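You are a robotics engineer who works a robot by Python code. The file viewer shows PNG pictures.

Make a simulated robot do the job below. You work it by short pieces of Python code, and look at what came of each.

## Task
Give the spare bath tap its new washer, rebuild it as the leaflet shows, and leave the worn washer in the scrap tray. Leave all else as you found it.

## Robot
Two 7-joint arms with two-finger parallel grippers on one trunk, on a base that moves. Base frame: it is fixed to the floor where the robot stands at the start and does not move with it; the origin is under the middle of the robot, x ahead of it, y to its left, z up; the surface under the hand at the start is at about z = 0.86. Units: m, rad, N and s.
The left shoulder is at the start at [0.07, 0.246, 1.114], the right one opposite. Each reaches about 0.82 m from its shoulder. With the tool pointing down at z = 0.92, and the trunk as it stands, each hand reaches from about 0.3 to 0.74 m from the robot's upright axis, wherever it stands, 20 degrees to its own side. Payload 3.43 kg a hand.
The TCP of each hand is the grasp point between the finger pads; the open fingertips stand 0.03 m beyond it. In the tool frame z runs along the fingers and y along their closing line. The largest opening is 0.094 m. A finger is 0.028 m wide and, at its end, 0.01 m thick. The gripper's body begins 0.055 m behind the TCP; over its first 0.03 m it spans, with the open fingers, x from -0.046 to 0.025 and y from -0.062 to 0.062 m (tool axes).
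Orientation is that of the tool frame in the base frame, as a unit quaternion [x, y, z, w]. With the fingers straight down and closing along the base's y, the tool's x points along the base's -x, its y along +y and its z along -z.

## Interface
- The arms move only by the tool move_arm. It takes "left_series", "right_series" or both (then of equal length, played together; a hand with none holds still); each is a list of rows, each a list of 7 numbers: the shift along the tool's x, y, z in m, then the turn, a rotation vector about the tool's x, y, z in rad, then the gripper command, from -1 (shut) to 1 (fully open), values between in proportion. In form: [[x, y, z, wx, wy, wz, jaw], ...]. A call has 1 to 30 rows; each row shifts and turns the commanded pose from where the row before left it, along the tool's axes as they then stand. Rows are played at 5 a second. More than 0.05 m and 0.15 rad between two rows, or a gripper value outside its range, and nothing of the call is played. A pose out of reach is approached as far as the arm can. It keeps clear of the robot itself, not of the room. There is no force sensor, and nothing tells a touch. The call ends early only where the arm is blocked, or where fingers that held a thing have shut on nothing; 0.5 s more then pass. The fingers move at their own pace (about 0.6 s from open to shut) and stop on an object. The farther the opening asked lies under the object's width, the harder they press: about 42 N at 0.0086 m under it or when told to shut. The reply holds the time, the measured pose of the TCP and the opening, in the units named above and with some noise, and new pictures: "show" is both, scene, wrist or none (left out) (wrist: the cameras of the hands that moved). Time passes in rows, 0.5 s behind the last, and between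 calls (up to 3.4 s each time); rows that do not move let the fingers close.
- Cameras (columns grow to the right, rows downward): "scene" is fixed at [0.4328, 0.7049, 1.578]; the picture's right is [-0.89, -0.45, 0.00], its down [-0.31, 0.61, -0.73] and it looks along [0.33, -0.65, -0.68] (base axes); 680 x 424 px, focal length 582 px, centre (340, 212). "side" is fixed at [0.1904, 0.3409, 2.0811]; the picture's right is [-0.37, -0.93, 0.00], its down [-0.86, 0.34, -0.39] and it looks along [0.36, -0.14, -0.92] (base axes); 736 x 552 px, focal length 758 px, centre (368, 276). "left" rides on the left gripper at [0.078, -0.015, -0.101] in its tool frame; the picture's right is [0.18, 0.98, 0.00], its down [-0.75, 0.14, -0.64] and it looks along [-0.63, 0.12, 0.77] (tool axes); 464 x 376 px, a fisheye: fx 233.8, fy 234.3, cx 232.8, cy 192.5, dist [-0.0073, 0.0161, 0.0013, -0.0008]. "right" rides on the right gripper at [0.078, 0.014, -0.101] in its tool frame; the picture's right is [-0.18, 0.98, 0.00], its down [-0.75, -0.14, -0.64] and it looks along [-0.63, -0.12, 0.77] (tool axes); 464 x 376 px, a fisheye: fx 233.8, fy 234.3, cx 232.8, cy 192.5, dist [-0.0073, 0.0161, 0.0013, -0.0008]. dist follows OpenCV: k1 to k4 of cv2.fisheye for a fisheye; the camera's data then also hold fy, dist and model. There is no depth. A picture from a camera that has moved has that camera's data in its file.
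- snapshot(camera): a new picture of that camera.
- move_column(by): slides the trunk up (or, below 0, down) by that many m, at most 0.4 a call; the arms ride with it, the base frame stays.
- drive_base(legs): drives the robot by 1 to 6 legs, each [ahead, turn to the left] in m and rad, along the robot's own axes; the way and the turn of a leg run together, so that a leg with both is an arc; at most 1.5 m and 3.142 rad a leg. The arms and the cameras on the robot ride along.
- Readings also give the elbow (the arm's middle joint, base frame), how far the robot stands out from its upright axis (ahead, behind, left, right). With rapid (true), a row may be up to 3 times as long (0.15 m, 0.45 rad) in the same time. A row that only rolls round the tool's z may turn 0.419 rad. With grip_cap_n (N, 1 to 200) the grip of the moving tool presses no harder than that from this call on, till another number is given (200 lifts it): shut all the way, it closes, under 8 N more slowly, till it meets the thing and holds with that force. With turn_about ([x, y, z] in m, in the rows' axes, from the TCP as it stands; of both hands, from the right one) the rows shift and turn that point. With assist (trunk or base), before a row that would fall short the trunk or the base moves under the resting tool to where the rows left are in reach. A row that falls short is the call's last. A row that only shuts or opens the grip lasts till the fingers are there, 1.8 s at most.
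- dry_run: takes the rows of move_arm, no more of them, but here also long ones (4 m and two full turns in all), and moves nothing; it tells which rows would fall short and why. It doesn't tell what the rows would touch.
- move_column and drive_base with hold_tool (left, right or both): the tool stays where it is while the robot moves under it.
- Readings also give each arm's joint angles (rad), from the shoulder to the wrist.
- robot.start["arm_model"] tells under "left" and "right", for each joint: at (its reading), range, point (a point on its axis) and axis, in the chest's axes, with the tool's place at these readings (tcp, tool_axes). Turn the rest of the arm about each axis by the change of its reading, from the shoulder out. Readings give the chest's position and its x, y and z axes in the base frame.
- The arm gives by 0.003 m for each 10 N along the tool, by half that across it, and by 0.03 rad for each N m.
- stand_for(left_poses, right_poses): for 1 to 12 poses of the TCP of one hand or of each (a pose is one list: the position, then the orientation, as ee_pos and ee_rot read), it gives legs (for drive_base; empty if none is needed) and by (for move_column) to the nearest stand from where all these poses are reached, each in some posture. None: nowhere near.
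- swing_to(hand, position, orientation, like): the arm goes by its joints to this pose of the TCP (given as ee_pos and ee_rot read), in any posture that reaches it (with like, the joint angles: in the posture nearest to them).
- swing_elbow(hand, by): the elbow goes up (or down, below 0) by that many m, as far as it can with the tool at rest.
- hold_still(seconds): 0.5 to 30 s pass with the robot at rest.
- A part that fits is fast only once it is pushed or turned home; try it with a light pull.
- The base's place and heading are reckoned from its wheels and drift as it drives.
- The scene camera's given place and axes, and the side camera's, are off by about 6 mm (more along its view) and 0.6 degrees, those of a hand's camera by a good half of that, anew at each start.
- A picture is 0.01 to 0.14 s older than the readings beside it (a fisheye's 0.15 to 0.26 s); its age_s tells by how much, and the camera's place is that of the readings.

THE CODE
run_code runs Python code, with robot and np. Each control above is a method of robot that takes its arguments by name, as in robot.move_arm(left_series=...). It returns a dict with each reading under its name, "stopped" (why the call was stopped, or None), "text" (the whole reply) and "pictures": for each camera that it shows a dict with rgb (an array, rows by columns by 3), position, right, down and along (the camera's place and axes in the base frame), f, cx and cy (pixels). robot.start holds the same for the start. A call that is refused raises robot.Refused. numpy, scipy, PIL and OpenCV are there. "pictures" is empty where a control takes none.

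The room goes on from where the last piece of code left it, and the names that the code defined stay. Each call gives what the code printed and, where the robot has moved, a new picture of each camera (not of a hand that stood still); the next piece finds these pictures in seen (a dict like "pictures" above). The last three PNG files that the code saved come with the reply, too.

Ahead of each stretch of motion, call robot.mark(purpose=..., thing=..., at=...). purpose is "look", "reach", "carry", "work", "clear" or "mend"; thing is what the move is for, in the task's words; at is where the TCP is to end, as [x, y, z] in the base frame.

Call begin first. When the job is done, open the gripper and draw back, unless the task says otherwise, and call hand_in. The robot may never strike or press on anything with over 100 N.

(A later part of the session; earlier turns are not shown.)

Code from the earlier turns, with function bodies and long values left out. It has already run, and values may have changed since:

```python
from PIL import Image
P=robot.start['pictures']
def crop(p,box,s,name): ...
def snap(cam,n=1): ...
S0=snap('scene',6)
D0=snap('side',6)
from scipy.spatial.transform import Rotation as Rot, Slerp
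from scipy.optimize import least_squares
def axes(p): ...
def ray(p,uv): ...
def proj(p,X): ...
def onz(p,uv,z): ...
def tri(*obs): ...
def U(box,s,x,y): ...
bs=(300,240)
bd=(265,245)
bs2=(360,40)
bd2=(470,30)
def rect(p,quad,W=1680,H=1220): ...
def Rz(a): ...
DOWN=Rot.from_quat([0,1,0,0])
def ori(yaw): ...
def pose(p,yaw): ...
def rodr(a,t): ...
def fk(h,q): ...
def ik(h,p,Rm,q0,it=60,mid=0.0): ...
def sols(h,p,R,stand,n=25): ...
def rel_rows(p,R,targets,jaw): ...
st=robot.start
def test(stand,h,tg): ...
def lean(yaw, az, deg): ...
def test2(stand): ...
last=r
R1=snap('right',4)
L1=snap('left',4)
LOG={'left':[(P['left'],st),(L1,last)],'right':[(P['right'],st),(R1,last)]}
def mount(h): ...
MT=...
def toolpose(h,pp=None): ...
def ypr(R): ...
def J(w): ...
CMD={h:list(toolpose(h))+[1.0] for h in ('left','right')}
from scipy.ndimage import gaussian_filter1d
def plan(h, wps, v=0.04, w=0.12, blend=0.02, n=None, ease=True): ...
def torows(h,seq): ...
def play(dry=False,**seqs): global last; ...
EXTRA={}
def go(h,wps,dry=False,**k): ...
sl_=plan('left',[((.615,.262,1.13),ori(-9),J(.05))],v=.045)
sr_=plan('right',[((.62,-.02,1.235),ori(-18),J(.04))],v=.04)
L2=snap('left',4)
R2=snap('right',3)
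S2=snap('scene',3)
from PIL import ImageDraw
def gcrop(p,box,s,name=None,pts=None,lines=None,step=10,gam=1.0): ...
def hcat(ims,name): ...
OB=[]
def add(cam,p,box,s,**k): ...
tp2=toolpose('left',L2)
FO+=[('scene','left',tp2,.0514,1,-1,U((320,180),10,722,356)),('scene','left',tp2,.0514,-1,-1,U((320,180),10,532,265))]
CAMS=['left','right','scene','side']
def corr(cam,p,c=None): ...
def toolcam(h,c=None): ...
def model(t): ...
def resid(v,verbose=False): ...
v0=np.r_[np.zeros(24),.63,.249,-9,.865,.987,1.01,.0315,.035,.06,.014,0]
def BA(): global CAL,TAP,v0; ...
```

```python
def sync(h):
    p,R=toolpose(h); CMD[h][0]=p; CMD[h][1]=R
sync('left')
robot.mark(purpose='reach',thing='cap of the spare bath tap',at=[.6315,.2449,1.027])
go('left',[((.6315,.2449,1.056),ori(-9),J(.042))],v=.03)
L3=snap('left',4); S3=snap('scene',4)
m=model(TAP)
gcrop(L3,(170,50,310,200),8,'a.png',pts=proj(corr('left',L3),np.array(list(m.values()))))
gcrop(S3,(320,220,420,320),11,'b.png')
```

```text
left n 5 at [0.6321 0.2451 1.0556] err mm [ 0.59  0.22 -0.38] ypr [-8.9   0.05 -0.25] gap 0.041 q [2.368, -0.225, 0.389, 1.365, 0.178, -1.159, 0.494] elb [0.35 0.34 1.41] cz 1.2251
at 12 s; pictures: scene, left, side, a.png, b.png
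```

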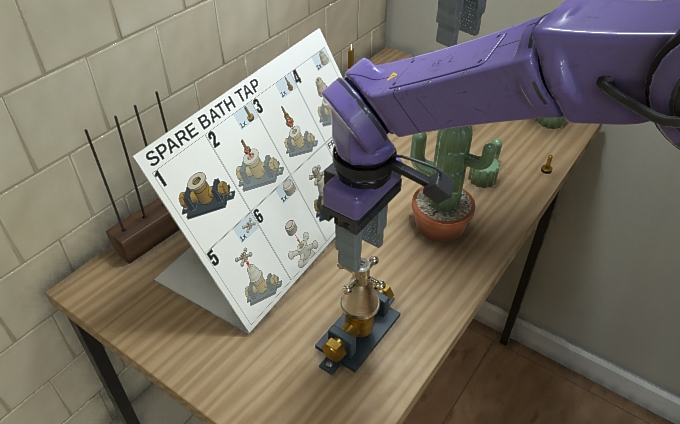

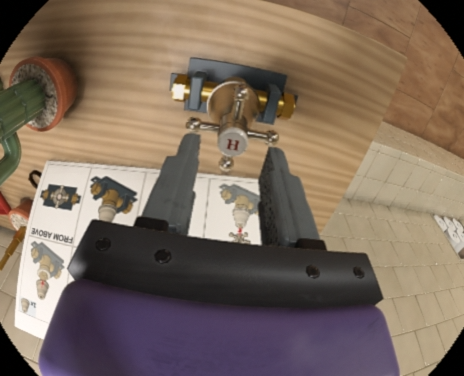

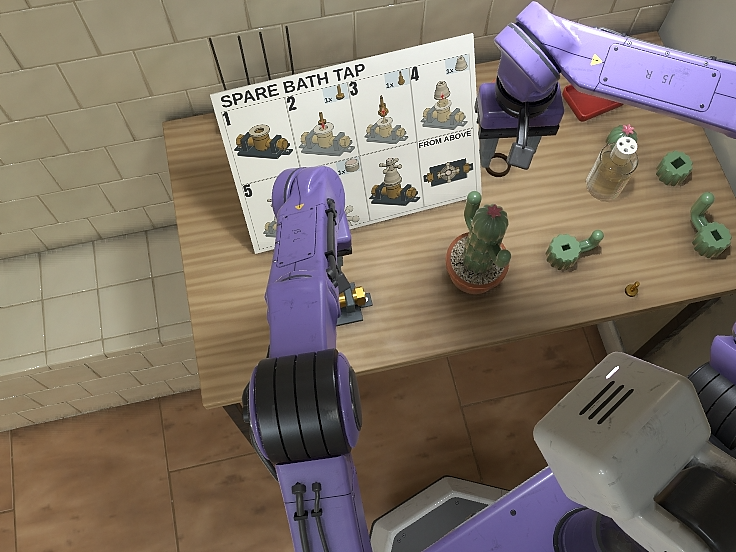

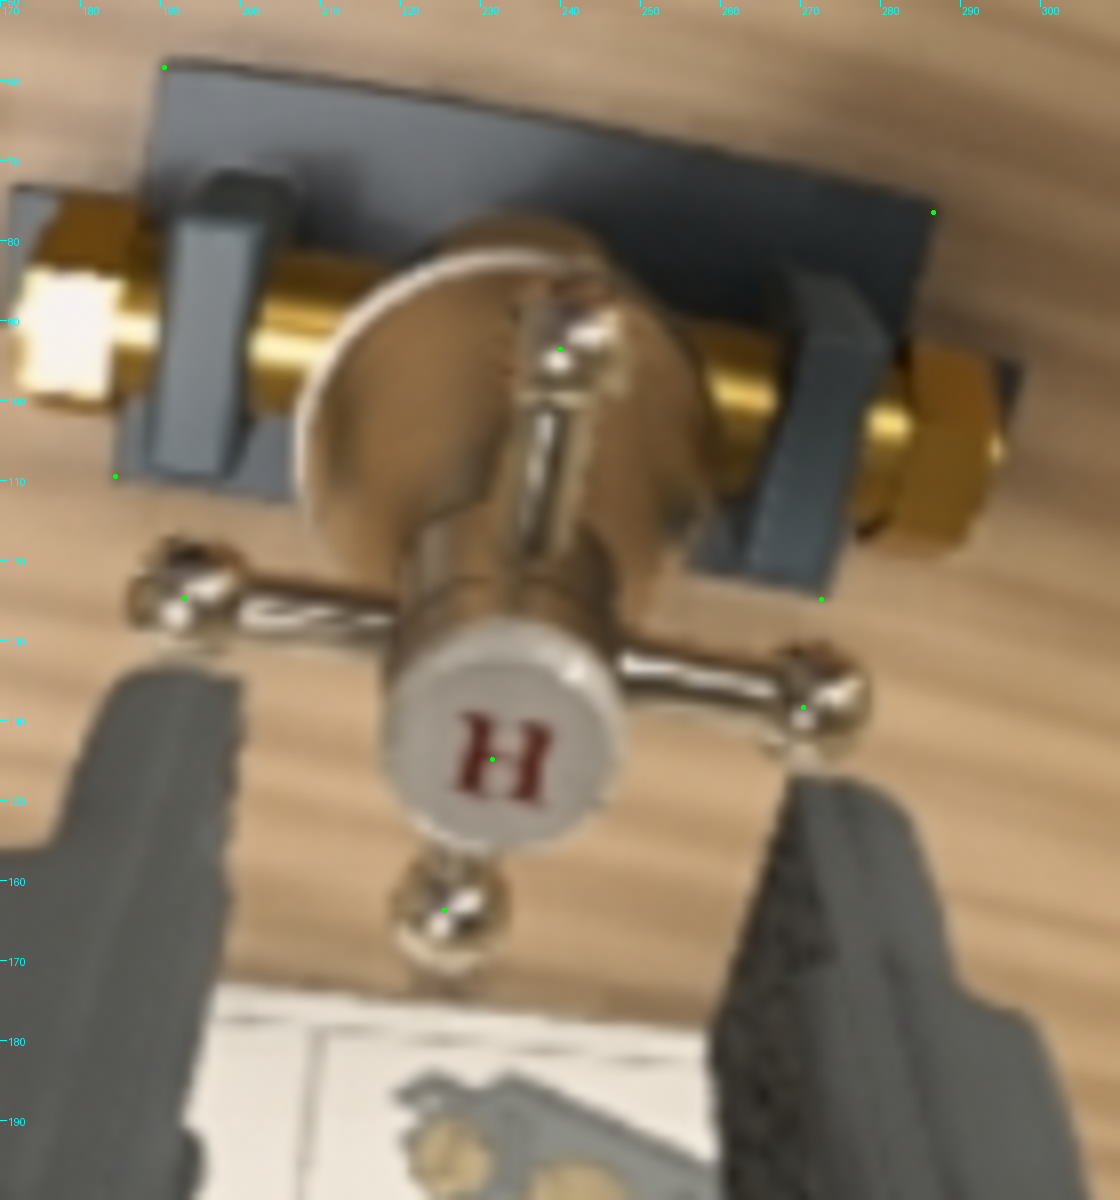

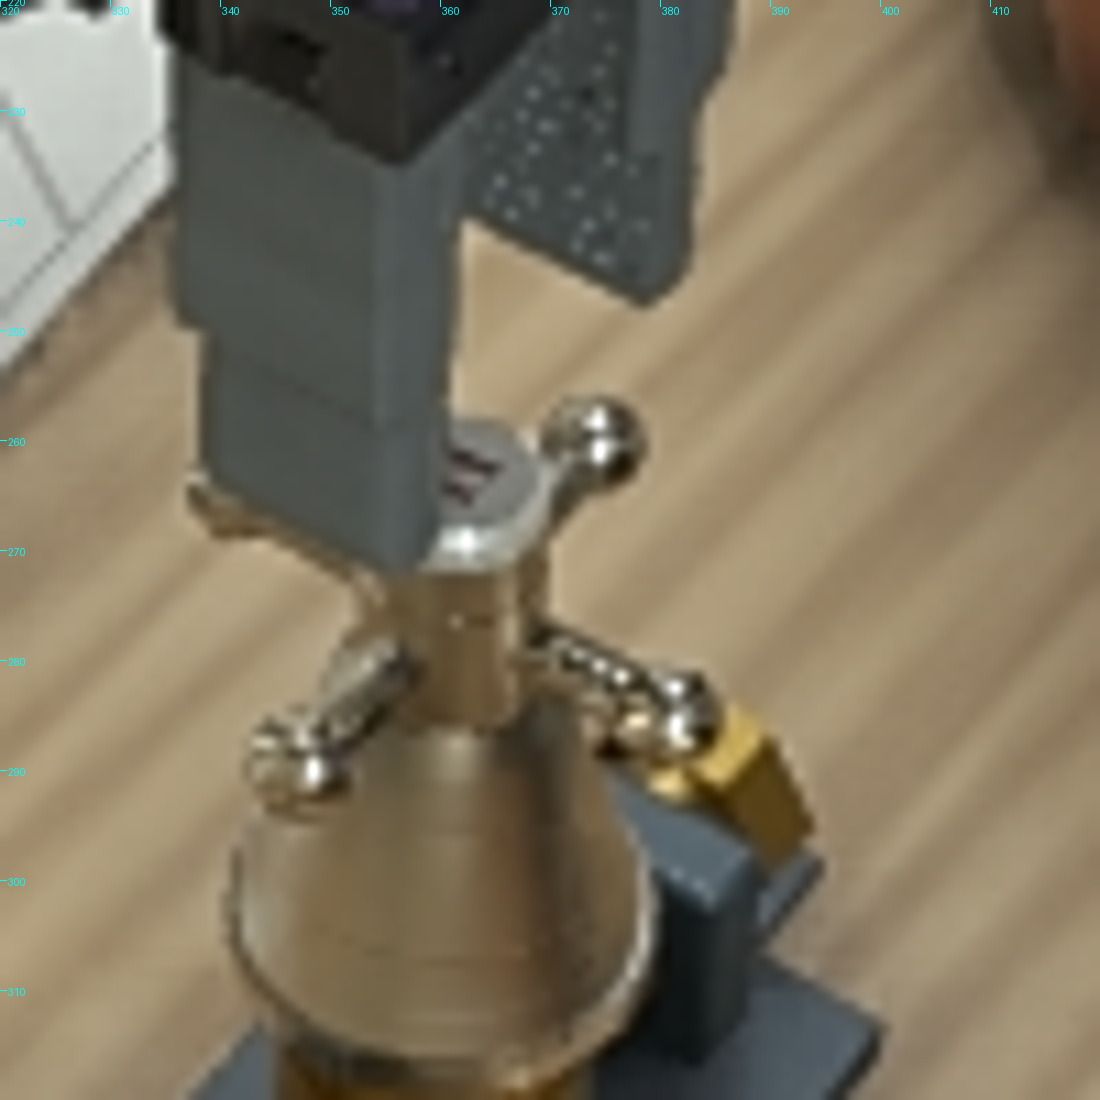

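```python
add('left',L3,(170,50),8,cap=(500,757),bR=(186,597),bF=(450,910),bL=(811,703),pNR=(159,67),pNL=(937,212),pFR=(112,481),pFL=(827,600))
FO+=[('left','left',None,.041,1,-1,U((170,50),8,245,678)),('left','left',None,.041,1,1,U((170,50),8,787,772)),('left','left',None,.041,-1,1,U((170,50),8,705,1040)),('scene','left',toolpose('left',L3),.041,1,-1,U((320,220),11,648,308))]
BA()
AX=TAP[:2].copy()
def circ(c,r,z,n=48,R=None):
    t=np.linspace(0,2*np.pi,n+1); return np.stack([c[0]+r*np.cos(t),c[1]+r*np.sin(t),z+0*t],1)
def oncyl(p,uv,c,r):
    o,d=ray(p,uv); oc=o[:2]-c; a=d[:2]@d[:2]; b=oc@d[:2]; t=(-b-np.sqrt(max(b*b-a*(oc@oc-r*r),0)))/a; return o+t*d
Sc=corr('scene',S2)
print('seam',oncyl(Sc,(362,276.5),AX,.0105),oncyl(corr('left',L3),U((170,50),8,500,578),AX,.0105),'hub bottom',oncyl(Sc,(361,286.5),AX,.0105))
ls=[proj(Sc,circ(AX,r_,z)) for r_,z in [(.0105,1.005),(.0105,.993),(.0105,.975),(.015,.973),(.026,.928)]]
hcat([gcrop(S2,(330,250,395,345),10),gcrop(S2,(330,250,395,345),10,lines=ls)],'a.png')
Rc=corr('right',R2)
gcrop(R2,(340,0,420,60),14,'b.png',lines=[proj(Rc,circ(AX,r_,z)) for r_,z in [(.0105,1.005),(.015,.973),(.026,.928)]])
Dc=corr('side',D0)
print('leafBL',tri((Sc,(249,334)),(Dc,(255.5,254)),(corr('left',L2),U((130,30),6,801,808))))
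print('corner',tri((corr('left',L2),(369.5,57)),(Dc,(203,404))))
print('jumper',tri((Sc,U(bs2,5.5,1047,638)),(Dc,U(bd2,4.5,754,1138))),tri((Sc,U(bs2,5.5,1027,708)),(Dc,U(bd2,4.5,727,1168))))
```

```text
right cap [-1.0259  0.0701]
right bF [-1.0117  0.4446]
left bR [-0.7274  0.0861]
left bF [0.1464 0.953 ]
left pNR [-0.7688 -0.0795]
left bF [ 0.7466 -0.2353]
F left 0.0939 1 -1 [0.0974 0.7055]
F left 0.0939 -1 1 [-0.9754  0.8935]
{'left': array([ 0.0027,  0.0001,  0.0022,  0.0096, -0.009 , -0.0073]), 'right': array([ 0.0014,  0.    ,  0.0001, -0.0032, -0.0087, -0.0053]), 'scene': array([ 0.0026,  0.0053, -0.0045, -0.0033,  0.0008,  0.0001]), 'side': array([-0.003 ,  0.0008, -0.0004, -0.0044,  0.0021, -0.0038])}
[ 0.6311  0.2453 -8.8059  0.8625  0.9846  1.0083  0.0315  0.0346  0.0601  0.0133  0.0008]
[0.0006 0.0003 0.1795 0.0017 0.0011 0.0011 0.0002 0.0002 0.0003 0.0002 0.0003]
seam [0.6256 0.2542 0.9931] [0.6206 0.245  0.992 ] hub bottom [0.6263 0.2546 0.9727]
leafBL (array([0.7732, 0.323 , 0.8564]), array([0.0002, 0.0003, 0.0002]))
corner (array([0.5474, 0.4862, 0.8571]), array([0.0018, 0.0018]))
jumper (array([ 0.4679, -0.2622,  0.8896]), array([0.0005, 0.0005])) (array([ 0.4676, -0.2619,  0.8589]), array([0.0008, 0.0008]))
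at 12 s; pictures: a.png, b.png
```

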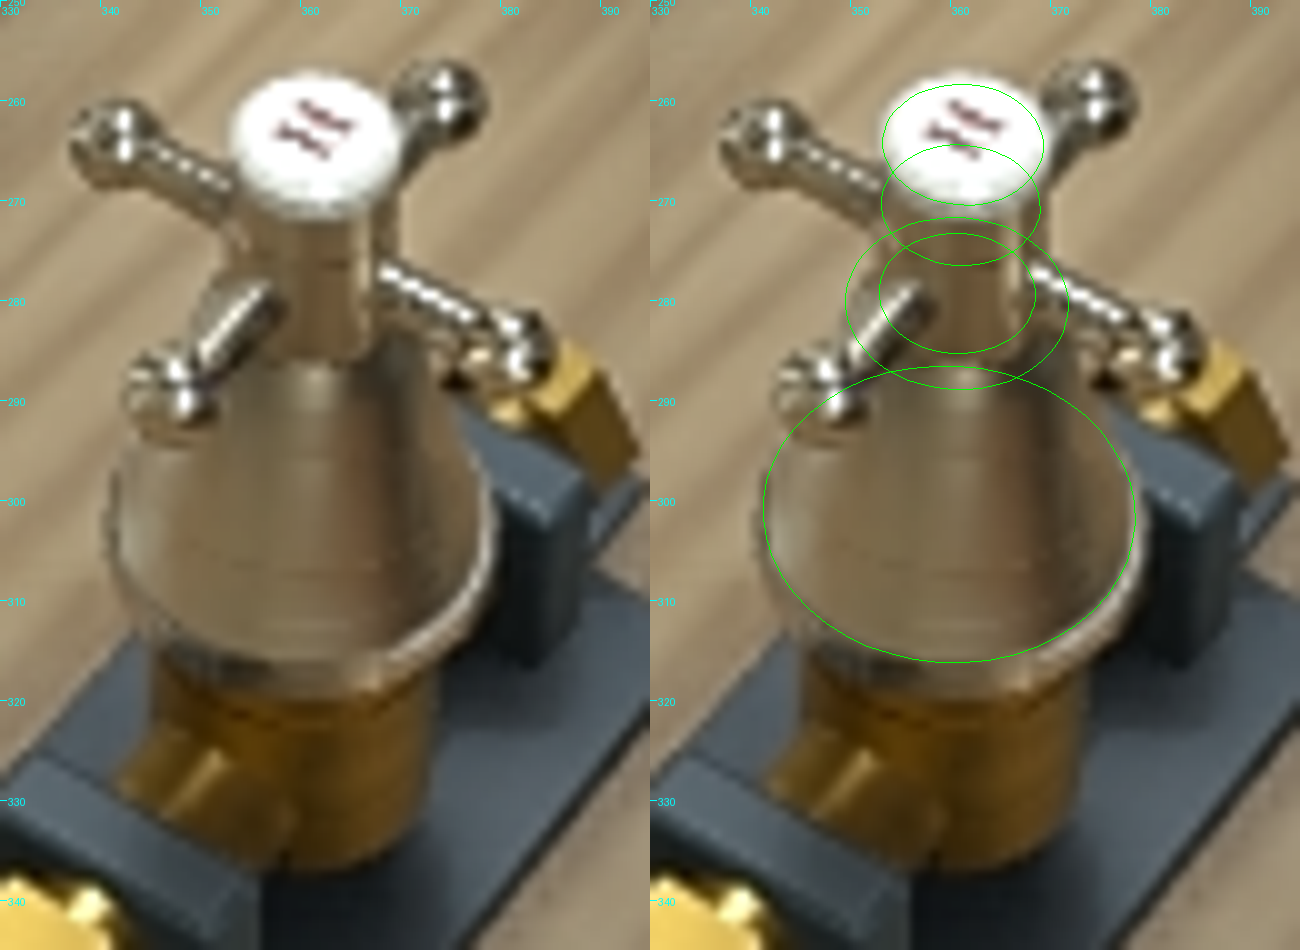

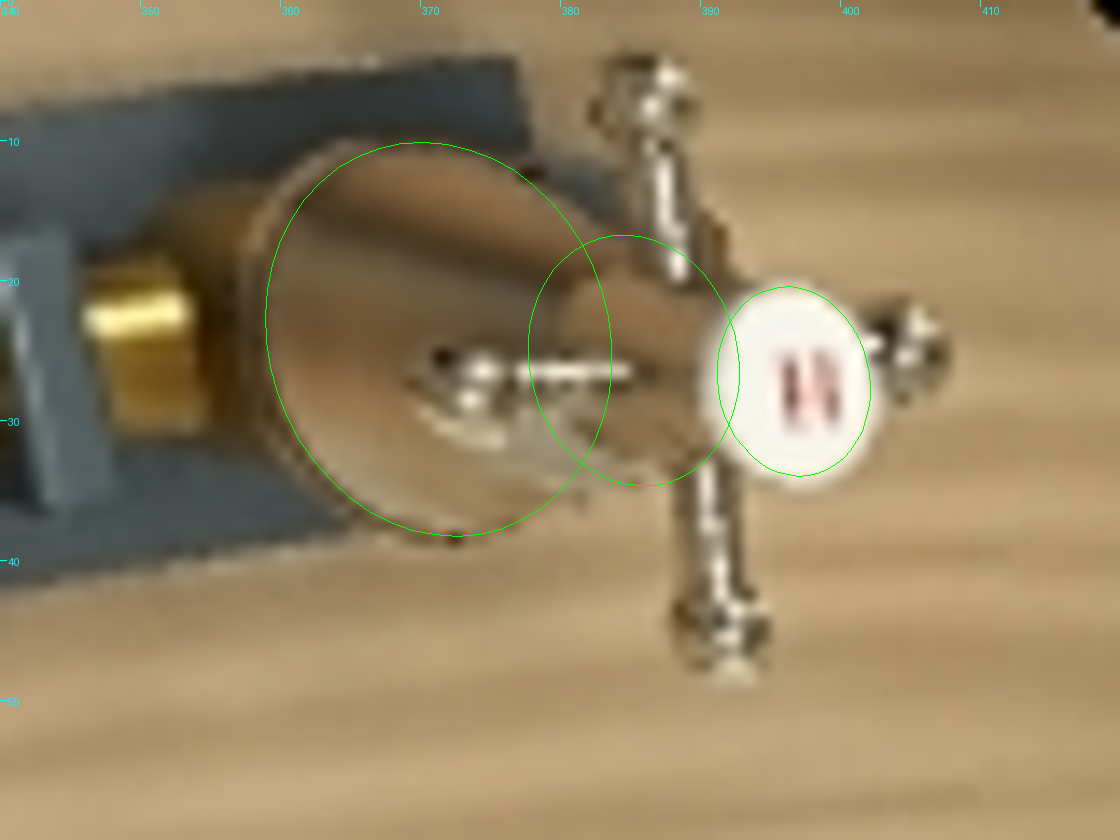

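```python
p,R=toolpose('left'); print(p,ypr(R))
ZT=0.8565
def A3(z,d=(0,0)): return np.array([AX[0]+d[0],AX[1]+d[1],z])
sync('left')
s=plan('left',[(A3(1.0265),ori(-9),J(.034))],v=.015)
s+=[(s[-1][0],s[-1][1],s[-1][2]),(s[-1][0],s[-1][1],-1.0)]
EXTRA['grip_cap_n']=30
play(left=s)
L4=snap('left',4); S4=snap('scene',3)
m=model(TAP)
hcat([gcrop(L4,(180,80,290,220),6,pts=proj(corr('left',L4),np.array(list(m.values())))),gcrop(S4,(325,230,400,320),9)],'a.png')
```

```text
[0.6321 0.2451 1.0556] [-8.8969  0.0508 -0.2485]
left n 6 at [0.6325 0.2462 1.0272] err mm [1.37 0.96 0.69] ypr [-8.98 -0.07 -0.12] gap 0.0206 q [2.313, -0.223, 0.391, 1.374, 0.119, -1.091, 0.496] elb [0.36 0.34 1.39] cz 1.2239
at 14 s; pictures: scene, left, side, a.png
```

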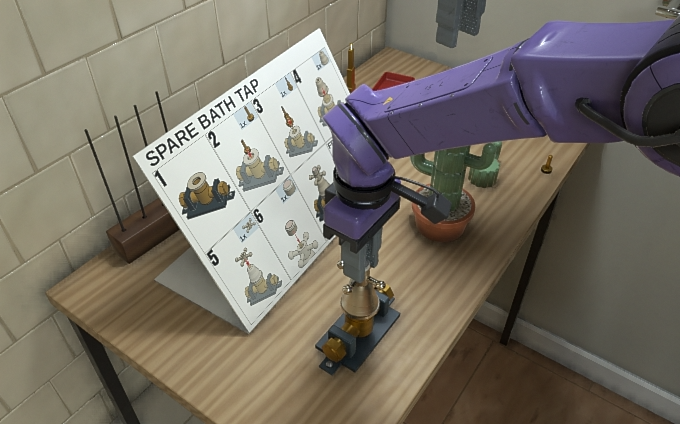

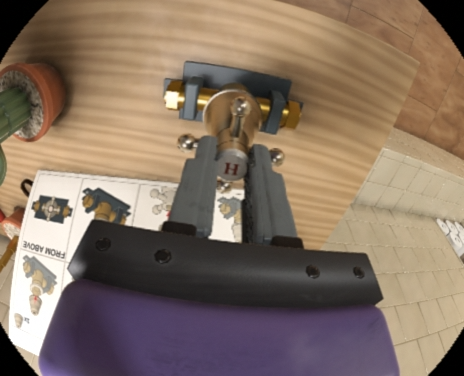

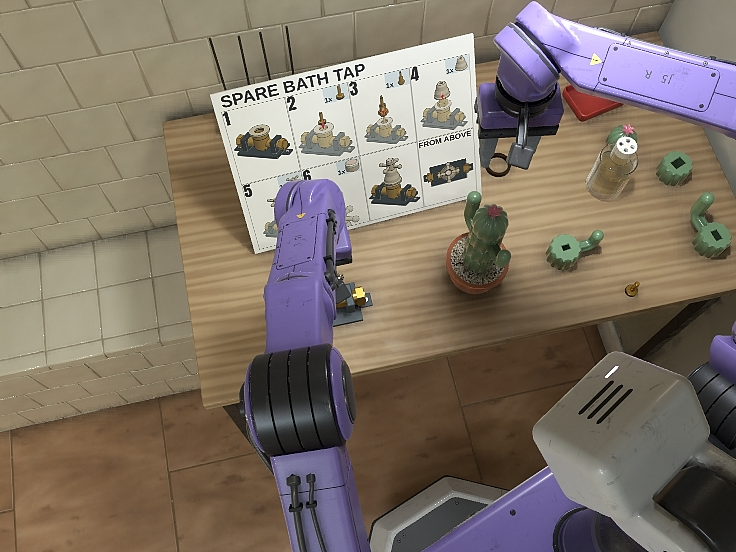

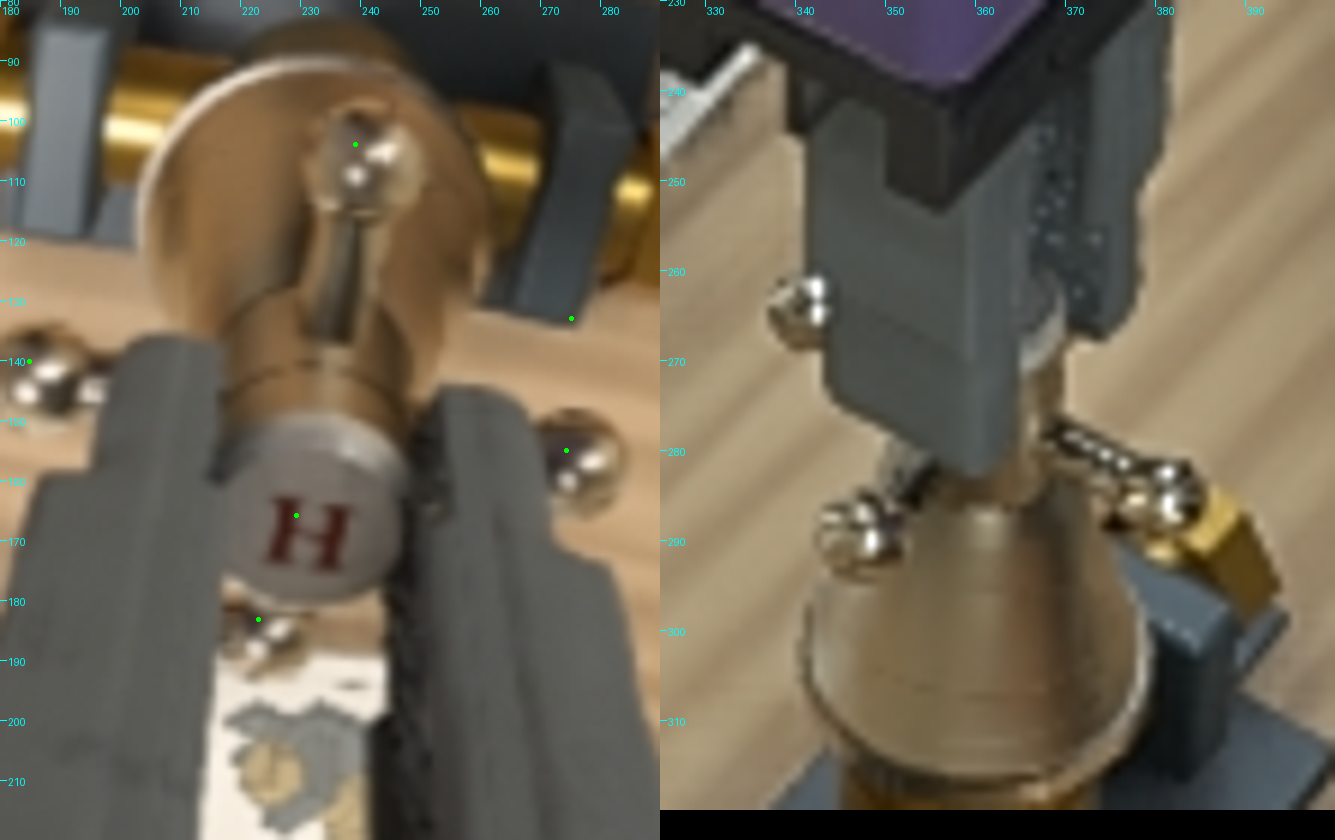

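```python
CH=[]
def est(h,i=-1):
    pp,rr=LOG[h][i]
    allr=[x[1] for hh in LOG for x in LOG[hh][1:]]
    c=np.mean([x['chest position'] for x in allr],0); Rc=np.mean([np.array(x['chest axes']).T for x in allr],0)
    p,R,_,_=fk(h,rr[h+'_joint angles'])
    a=toolpose(h,pp)
    return [(np.array(rr[h+'_ee_pos']),Rot.from_quat(rr[h+'_ee_rot'])),a,(c+Rc@p,Rot.from_matrix(Rc@R))]
for i in range(1,5):
    print(i,*[f'{p} {ypr(R).round(2)} |' for p,R in est('left',i)],LOG['left'][i][1]['chest position'])
robot.mark(purpose='work',thing='cap of the spare bath tap',at=list(A3(1.05)))
go('left',[(A3(1.0495),None,-1)],v=.006)
print(*[f'{p} {ypr(R).round(2)} |' for p,R in est('left')])
L5=snap('left',4); S5=snap('scene',4)
hcat([gcrop(L5,(180,70,290,210),6),gcrop(S5,(325,230,400,320),9)],'a.png')
```

```text
1 [0.4135 0.6172 1.246 ] [10.1  -0.11  0.01] | [0.4121 0.6197 1.2447] [ 9.96 -0.12 -0.04] | [0.4132 0.6179 1.2462] [10.02 -0.12  0.07] | [0.1009, 0.1215, 1.2235]
2 [0.6161 0.2611 1.1307] [-8.83  0.1   0.24] | [0.6149 0.2606 1.1307] [-9.    0.06  0.26] | [0.616  0.2612 1.1299] [-8.93  0.06  0.4 ] | [0.1024, 0.1203, 1.2256]
3 [0.633  0.2461 1.0553] [-8.95  0.01 -0.11] | [0.6321 0.2451 1.0556] [-8.9   0.05 -0.25] | [0.6331 0.2449 1.0563] [-8.92 -0.01 -0.14] | [0.1026, 0.1204, 1.2251]
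4 [0.6329 0.2455 1.0262] [-8.95  0.01 -0.11] | [0.6325 0.2462 1.0272] [-8.98 -0.07 -0.12] | [0.632  0.245  1.0279] [-8.85 -0.04 -0.15] | [0.1002, 0.1215, 1.2239]
STOPPED time: 16.3
left_ee_pos: [0.6315, 0.2455, 1.0506]
left_ee_rot: [0.077, 0.997, -0.002, 0.0]
left_finger_gap: 0.0003
left_joint angles: [2.354, -0.208, 0.405, 1.375, 0.141, -1.141, 0.506]
left_elbow: [0.354, 0.3424, 1.4043]
right_ee_pos: [0.6194, -0.0206, 1.2347]
right_ee_rot: [0.156, 0.988, -0.001, 0.001]
right_finger_gap: 0.0402
right_joint angles: [2.642, 0.677, 0.745, 1.682, 1.742, 1.836, -2.592]
right_elbow: [0.3713, -0.2513, 1.4225]
left joints allow a turn about the tool's z of: [4.712, -0.349]
trunk travel left (down, up): [-0.804, 0.036]
robot x, y, heading: [0.0995, 0.1193, 0.174]
stands out: [0.604, 0.272, 0.311, 0.492]
chest position: [0.1014, 0.12, 1.2253]
chest axes: [[0.9847, 0.1742, 0.0003], [-0.1742, 0.9847, 0.0], [-0.0003, -0.0001, 1.0]]
stopped in row 6 (left hand): the held thing left the tool; the commanded pose is now the measured one
left n 6 at [0.6308 0.2458 1.0504] err mm [-0.32  0.54  0.91] ypr [-8.82 -0.02 -0.31] gap 0.0003 q [2.354, -0.208, 0.405, 1.375, 0.141, -1.141, 0.506] elb [0.35 0.34 1.4 ] cz 1.2253
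Traceback (most recent call last):
  File "code17", line 13, in <module>
    go('left',[(A3(1.0495),None,-1)],v=.006)
    ~~^^^^^^^^^^^^^^^^^^^^^^^^^^^^^^^^^^^^^^
  File "code11", line 56, in go
    def go(h,wps,dry=False,**k): return play(dry=dry,**{h:plan(h,wps,**k)})
                                        ~~~~^^^^^^^^^^^^^^^^^^^^^^^^^^^^^^^
  File "code11", line 53, in play
    if r['stopped']: raise RuntimeError(r['stopped'])
                     ^^^^^^^^^^^^^^^^^^^^^^^^^^^^^^^^
RuntimeError: stopped in row 6 (left hand): the held thing left the tool; the commanded pose is now the measured one
at 16 s; pictures: scene, left, side
```

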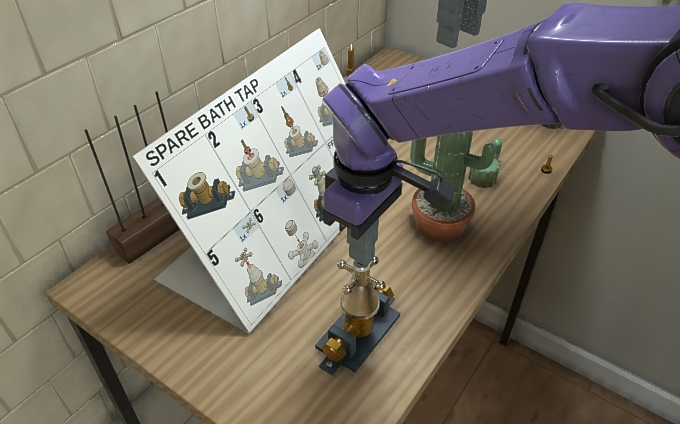

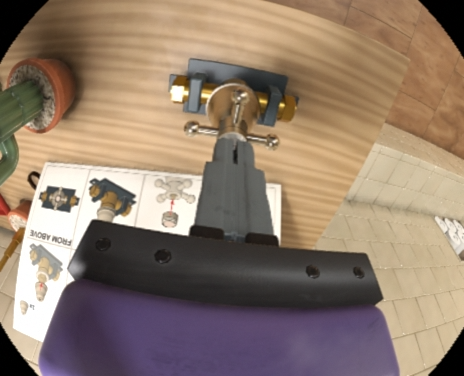

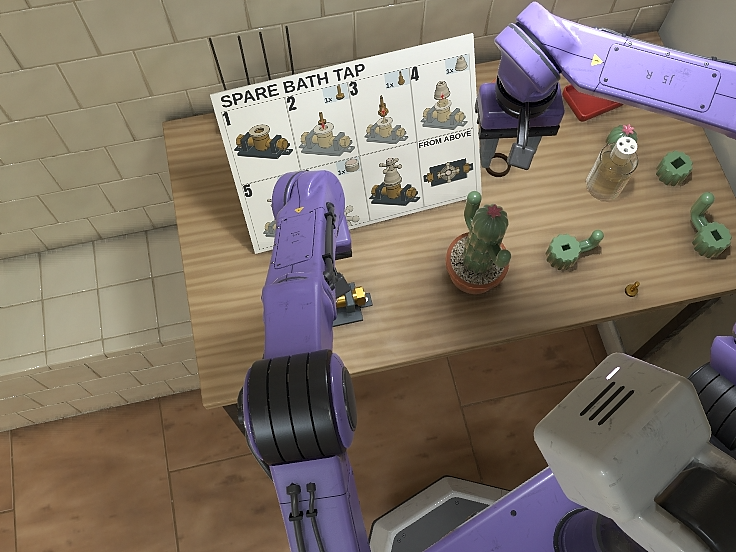

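```python
print(*[f'{p} {ypr(R).round(2)} |' for p,R in est('left')])
L5=snap('left',4); S5=snap('scene',4); R5=snap('right',4)
hcat([gcrop(S2,(325,240,400,320),9),gcrop(S5,(325,240,400,320),9)],'a.png')
hcat([gcrop(R2,(350,0,420,60),10),gcrop(R5,(350,0,420,60),10)],'b.png')
print(LOG['left'][4][1]['text'])
```

```text
[0.6315 0.2455 1.0506] [-8.83  0.02 -0.23] | [0.6308 0.2458 1.0504] [-8.82 -0.02 -0.31] | [0.6317 0.245  1.0502] [-8.91 -0.01 -0.35] |
time: 14.3
left_ee_pos: [0.6329, 0.2455, 1.0262]
left_ee_rot: [0.078, 0.997, -0.001, 0.0]
left_finger_gap: 0.0206
left_joint angles: [2.313, -0.223, 0.391, 1.374, 0.119, -1.091, 0.496]
left_elbow: [0.3636, 0.339, 1.39]
right_ee_pos: [0.6193, -0.0211, 1.2352]
right_ee_rot: [0.156, 0.988, -0.001, 0.001]
right_finger_gap: 0.0402
right_joint angles: [2.642, 0.677, 0.745, 1.681, 1.742, 1.836, -2.592]
right_elbow: [0.3743, -0.249, 1.423]
left joints allow a turn about the tool's z of: [4.363, -0.349]
trunk travel left (down, up): [-0.804, 0.036]
robot x, y, heading: [0.0995, 0.1193, 0.174]
stands out: [0.605, 0.272, 0.311, 0.492]
chest position: [0.1002, 0.1215, 1.2239]
chest axes: [[0.9847, 0.1742, -0.0005], [-0.1742, 0.9847, -0.0001], [0.0004, 0.0002, 1.0]]
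at 16 s; pictures: a.png, b.png
```

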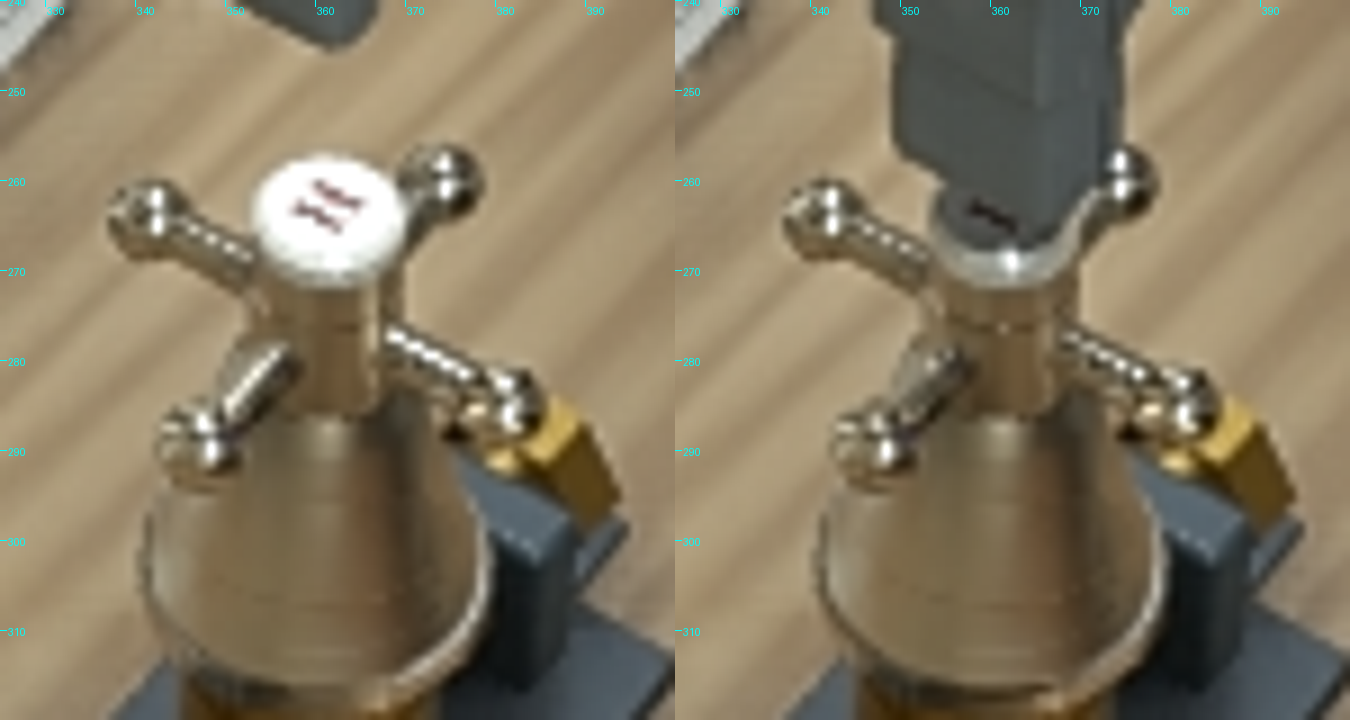

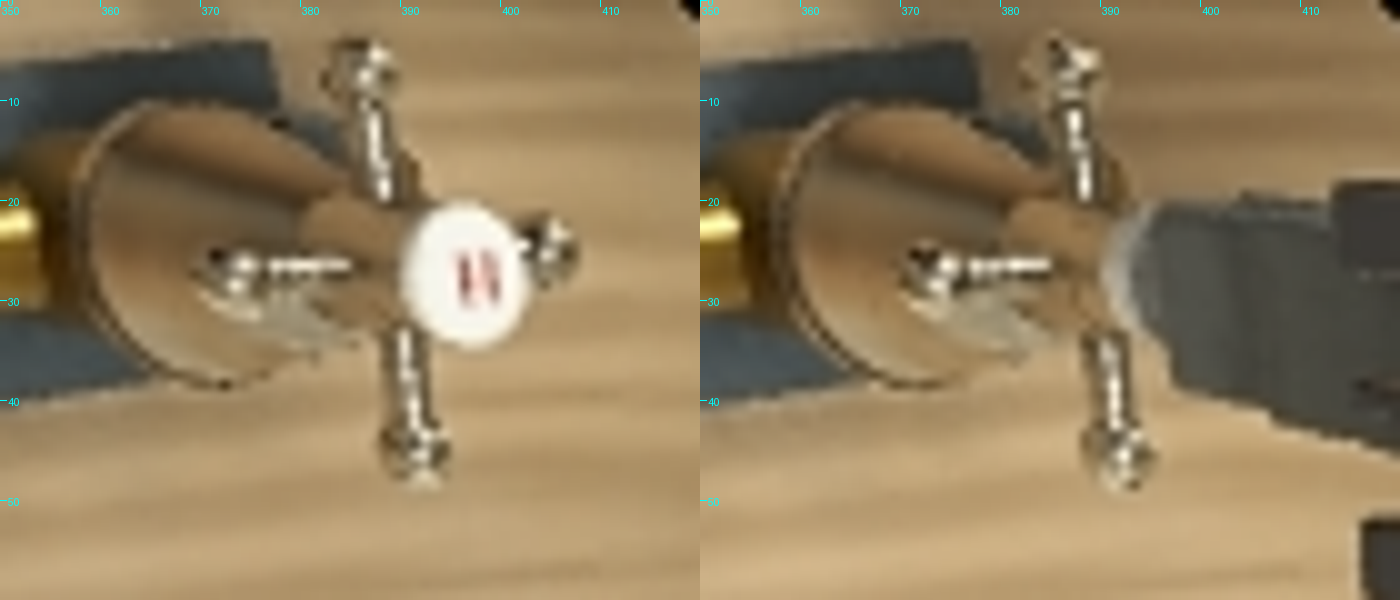

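```python
ims=[gcrop(S2,(272,170,330,275),9,step=1000),gcrop(D0,(315,150,370,240),10,step=1000),gcrop(L5,(145,170,200,240),10,step=1000).rotate(180)]
hcat(ims,'a.png')
hcat([gcrop(S2,(228,45,360,200),6,step=1000),gcrop(D0,(295,50,475,160),5,step=1000)],'b.png')
```

```text
at 16 s; pictures: a.png, b.png
```

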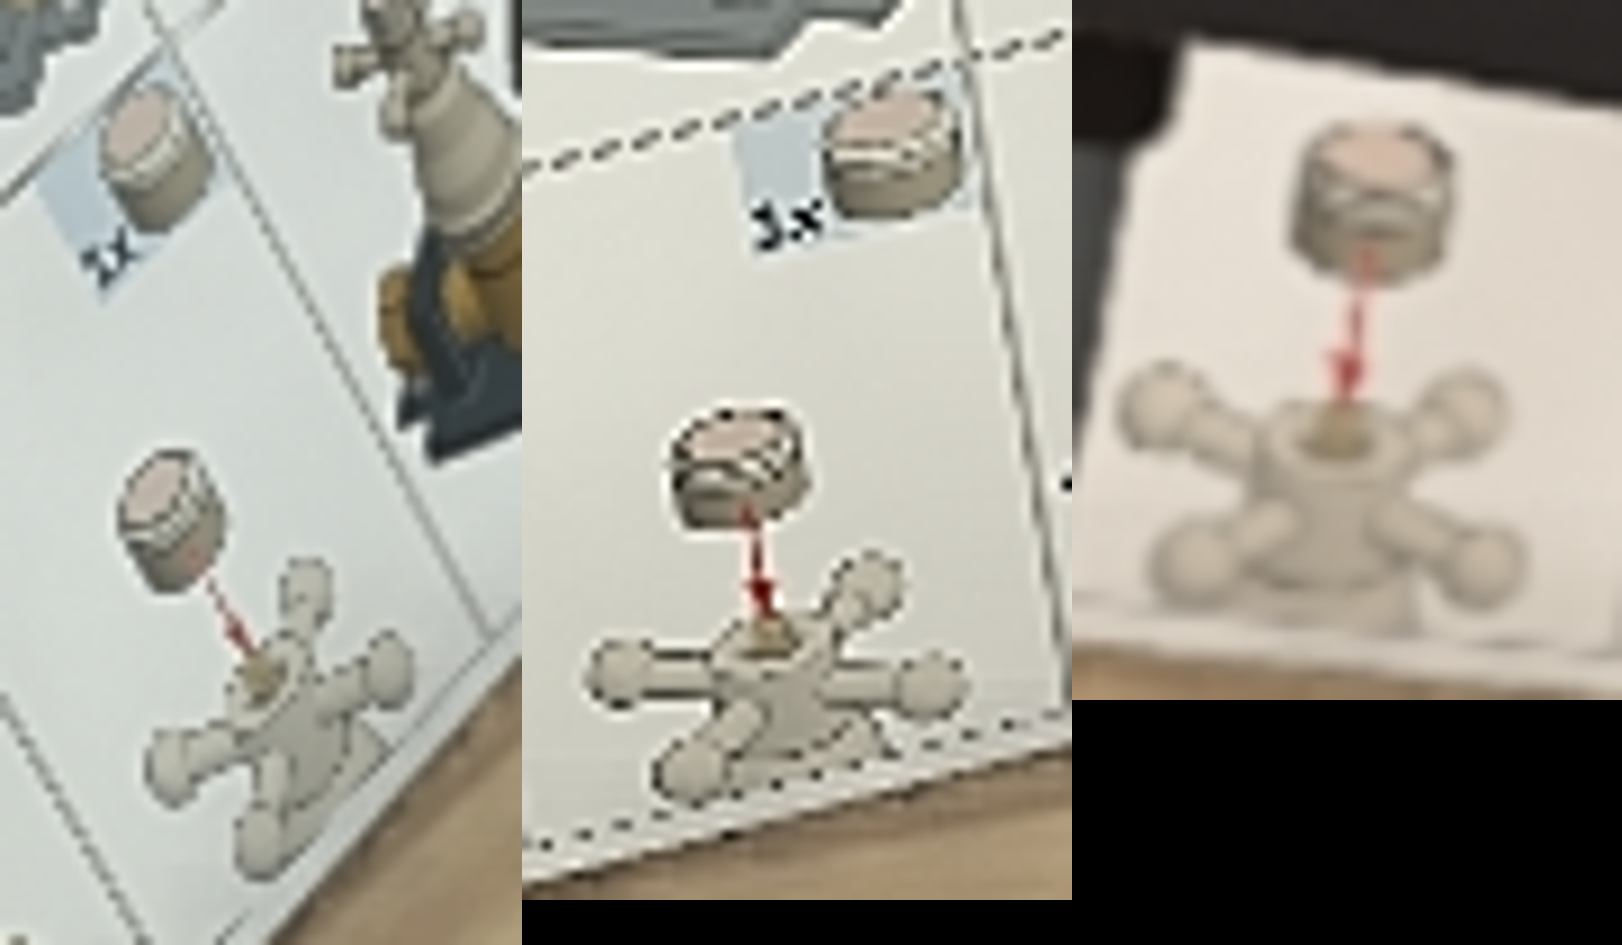

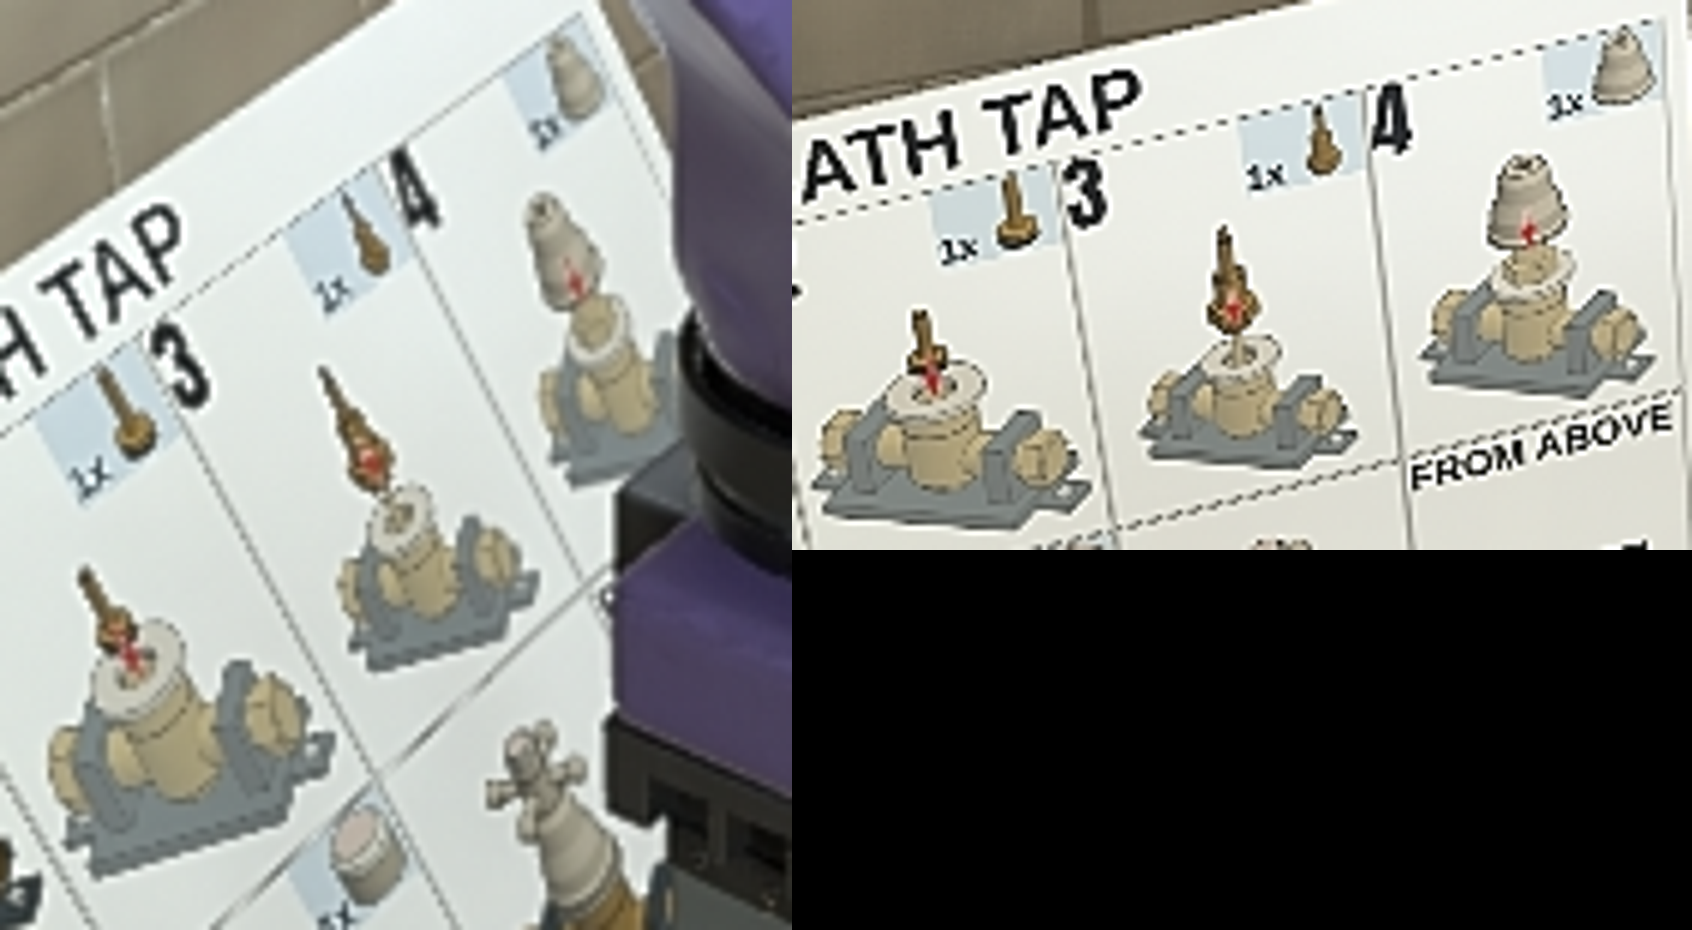

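```python
def meas(h,i=-1):
    e=est(h,i); return np.mean([x[0] for x in e],0),Rot.concatenate([x[1] for x in e]).mean()
def sync(h,k=1.0):
    p,R=meas(h); c=CMD[h]; c[0]=c[0]+k*(p-c[0]); c[1]=Rot.from_rotvec(k*(R*c[1].inv()).as_rotvec())*c[1]
def play(dry=False,**seqs):
    global last
    n=max(len(s) for s in seqs.values())
    seqs={h:s+[s[-1]]*(n-len(s)) for h,s in seqs.items()}
    kw={h+'_series':torows(h,s) for h,s in seqs.items()}
    if dry: print(n,'rows:',robot.dry_run(**kw)['text']); return
    kw.update(EXTRA); EXTRA.clear()
    r=robot.move_arm(show='wrist',**kw); last=r
    if r['stopped']: print('STOPPED',r['text'])
    for h,s in seqs.items():
        CMD[h]=list(s[-1]); pp=r['pictures'][h]; LOG[h].append(({k:v for k,v in pp.items() if k!='rgb'},{k:v for k,v in r.items() if k!='pictures'}))
        p,R=meas(h)
        print(h,'#',len(LOG[h])-1,'n',n,'at',p,'err mm',((p-CMD[h][0])*1e3).round(1),'fk',((est(h)[2][0]-CMD[h][0])*1e3).round(1),'ypr',ypr(R).round(2),'gap',r[h+'_finger_gap'],'\n    q',r[h+'_joint angles'],'elb',np.round(r[h+'_elbow'],2),'trunk',r['trunk travel left (down, up)'])
    if r['stopped']: raise RuntimeError(r['stopped'])
    return r
def intool(h,uv,z): return onz(toolcam(h),uv,z)
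print('cap in tool at first grip',intool('left',(231.3,169),.0184))
sync('left')
robot.mark(purpose='mend',thing='cap of the spare bath tap',at=list(A3(1.0248)))
c=CMD['left']; s=[(c[0],c[1],J(.034))]; CMD['left'][2]=J(.034)
s+=plan('left',[(A3(1.0248),ori(-9),J(.034))],v=.014)
s+=[s[-1],(s[-1][0],s[-1][1],-1.0)]
EXTRA['grip_cap_n']=200
play(left=s)
L6=snap('left',4)
robot.mark(purpose='work',thing='cap of the spare bath tap',at=list(A3(1.031)))
go('left',[(A3(1.031),None,-1)],v=.003)
L7=snap('left',4); S7=snap('scene',3)
hcat([gcrop(L6,(180,80,290,210),7),gcrop(L7,(180,80,290,210),7)],'a.png')
```

```text
cap in tool at first grip [-0.0004  0.0003  0.0184]
left # 6 n 7 at [0.6319 0.2458 1.0243] err mm [ 0.8  0.5 -0.5] fk [ 1.1 -0.3  0.4] ypr [-8.85  0.12 -0.07] gap 0.0209 
    q [2.306, -0.227, 0.387, 1.37, 0.12, -1.089, 0.494] elb [0.36 0.34 1.39] trunk [-0.804, 0.036]
left # 7 n 4 at [0.6316 0.246  1.0247] err mm [ 0.5  0.8 -6.3] fk [-0.   0.3 -4.6] ypr [-8.87  0.2  -0.01] gap 0.0209 
    q [2.313, -0.227, 0.387, 1.377, 0.12, -1.089, 0.494] elb [0.36 0.34 1.39] trunk [-0.804, 0.036]
at 19 s; pictures: scene, left, side, a.png
```

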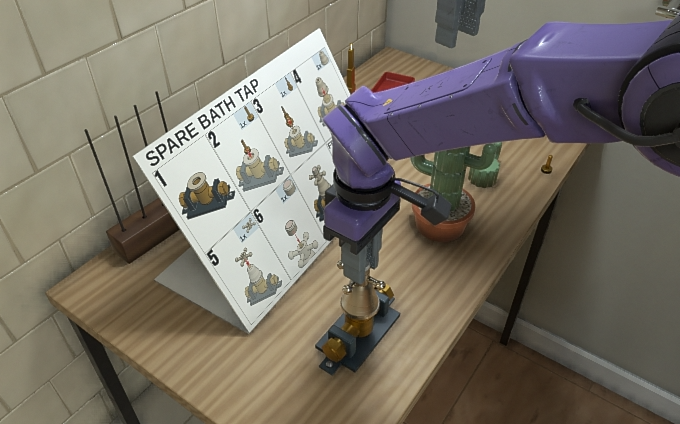

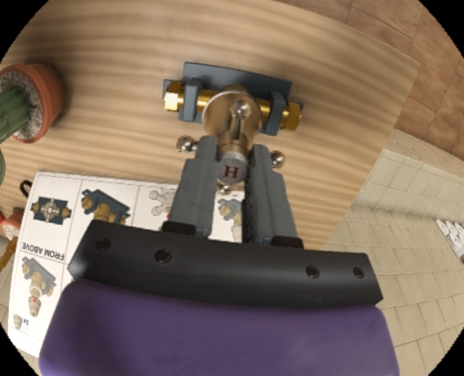

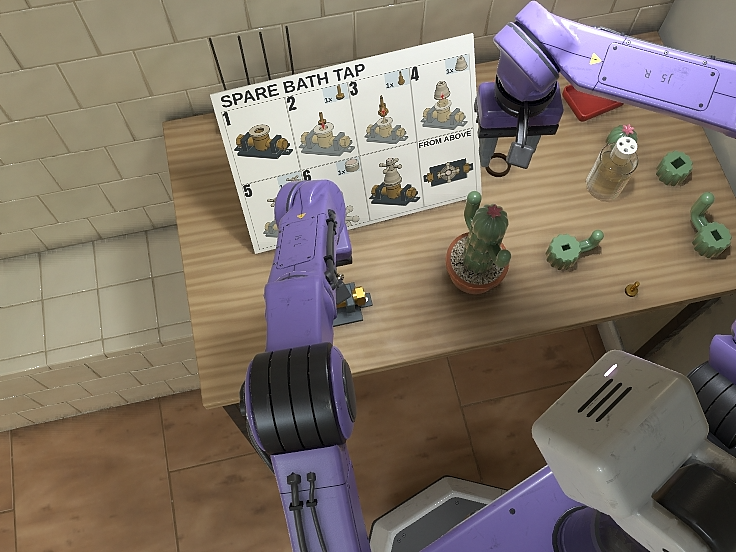

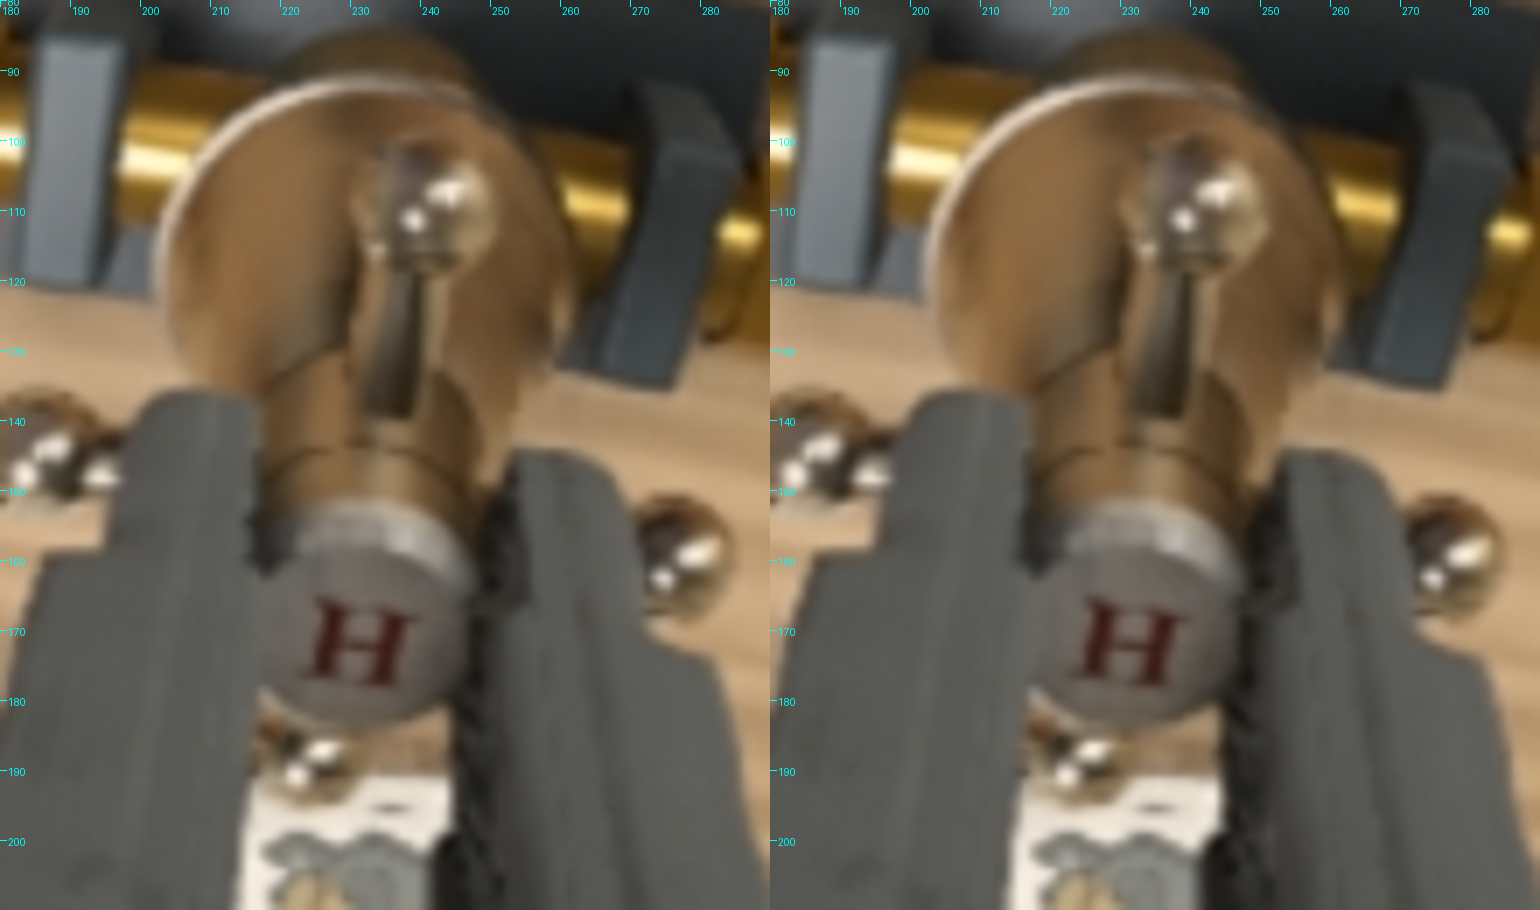

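```python
robot.mark(purpose='work',thing='cap of the spare bath tap',at=list(A3(1.0357)))
go('left',[(A3(1.0357),None,-1)],v=.003,n=3,ease=False)
L8=snap('left',4); S8=snap('scene',3)
hcat([gcrop(L7,(180,80,290,210),6),gcrop(L8,(180,80,290,210),6)],'a.png')
```

```text
left # 8 n 3 at [0.6315 0.2458 1.0249] err mm [  0.4   0.6 -10.8] fk [-0.7 -0.6 -9.4] ypr [-8.9   0.48  0.01] gap 0.0209 
    q [2.313, -0.227, 0.389, 1.377, 0.124, -1.094, 0.497] elb [0.37 0.34 1.39] trunk [-0.804, 0.036]
at 20 s; pictures: scene, side, a.png
```

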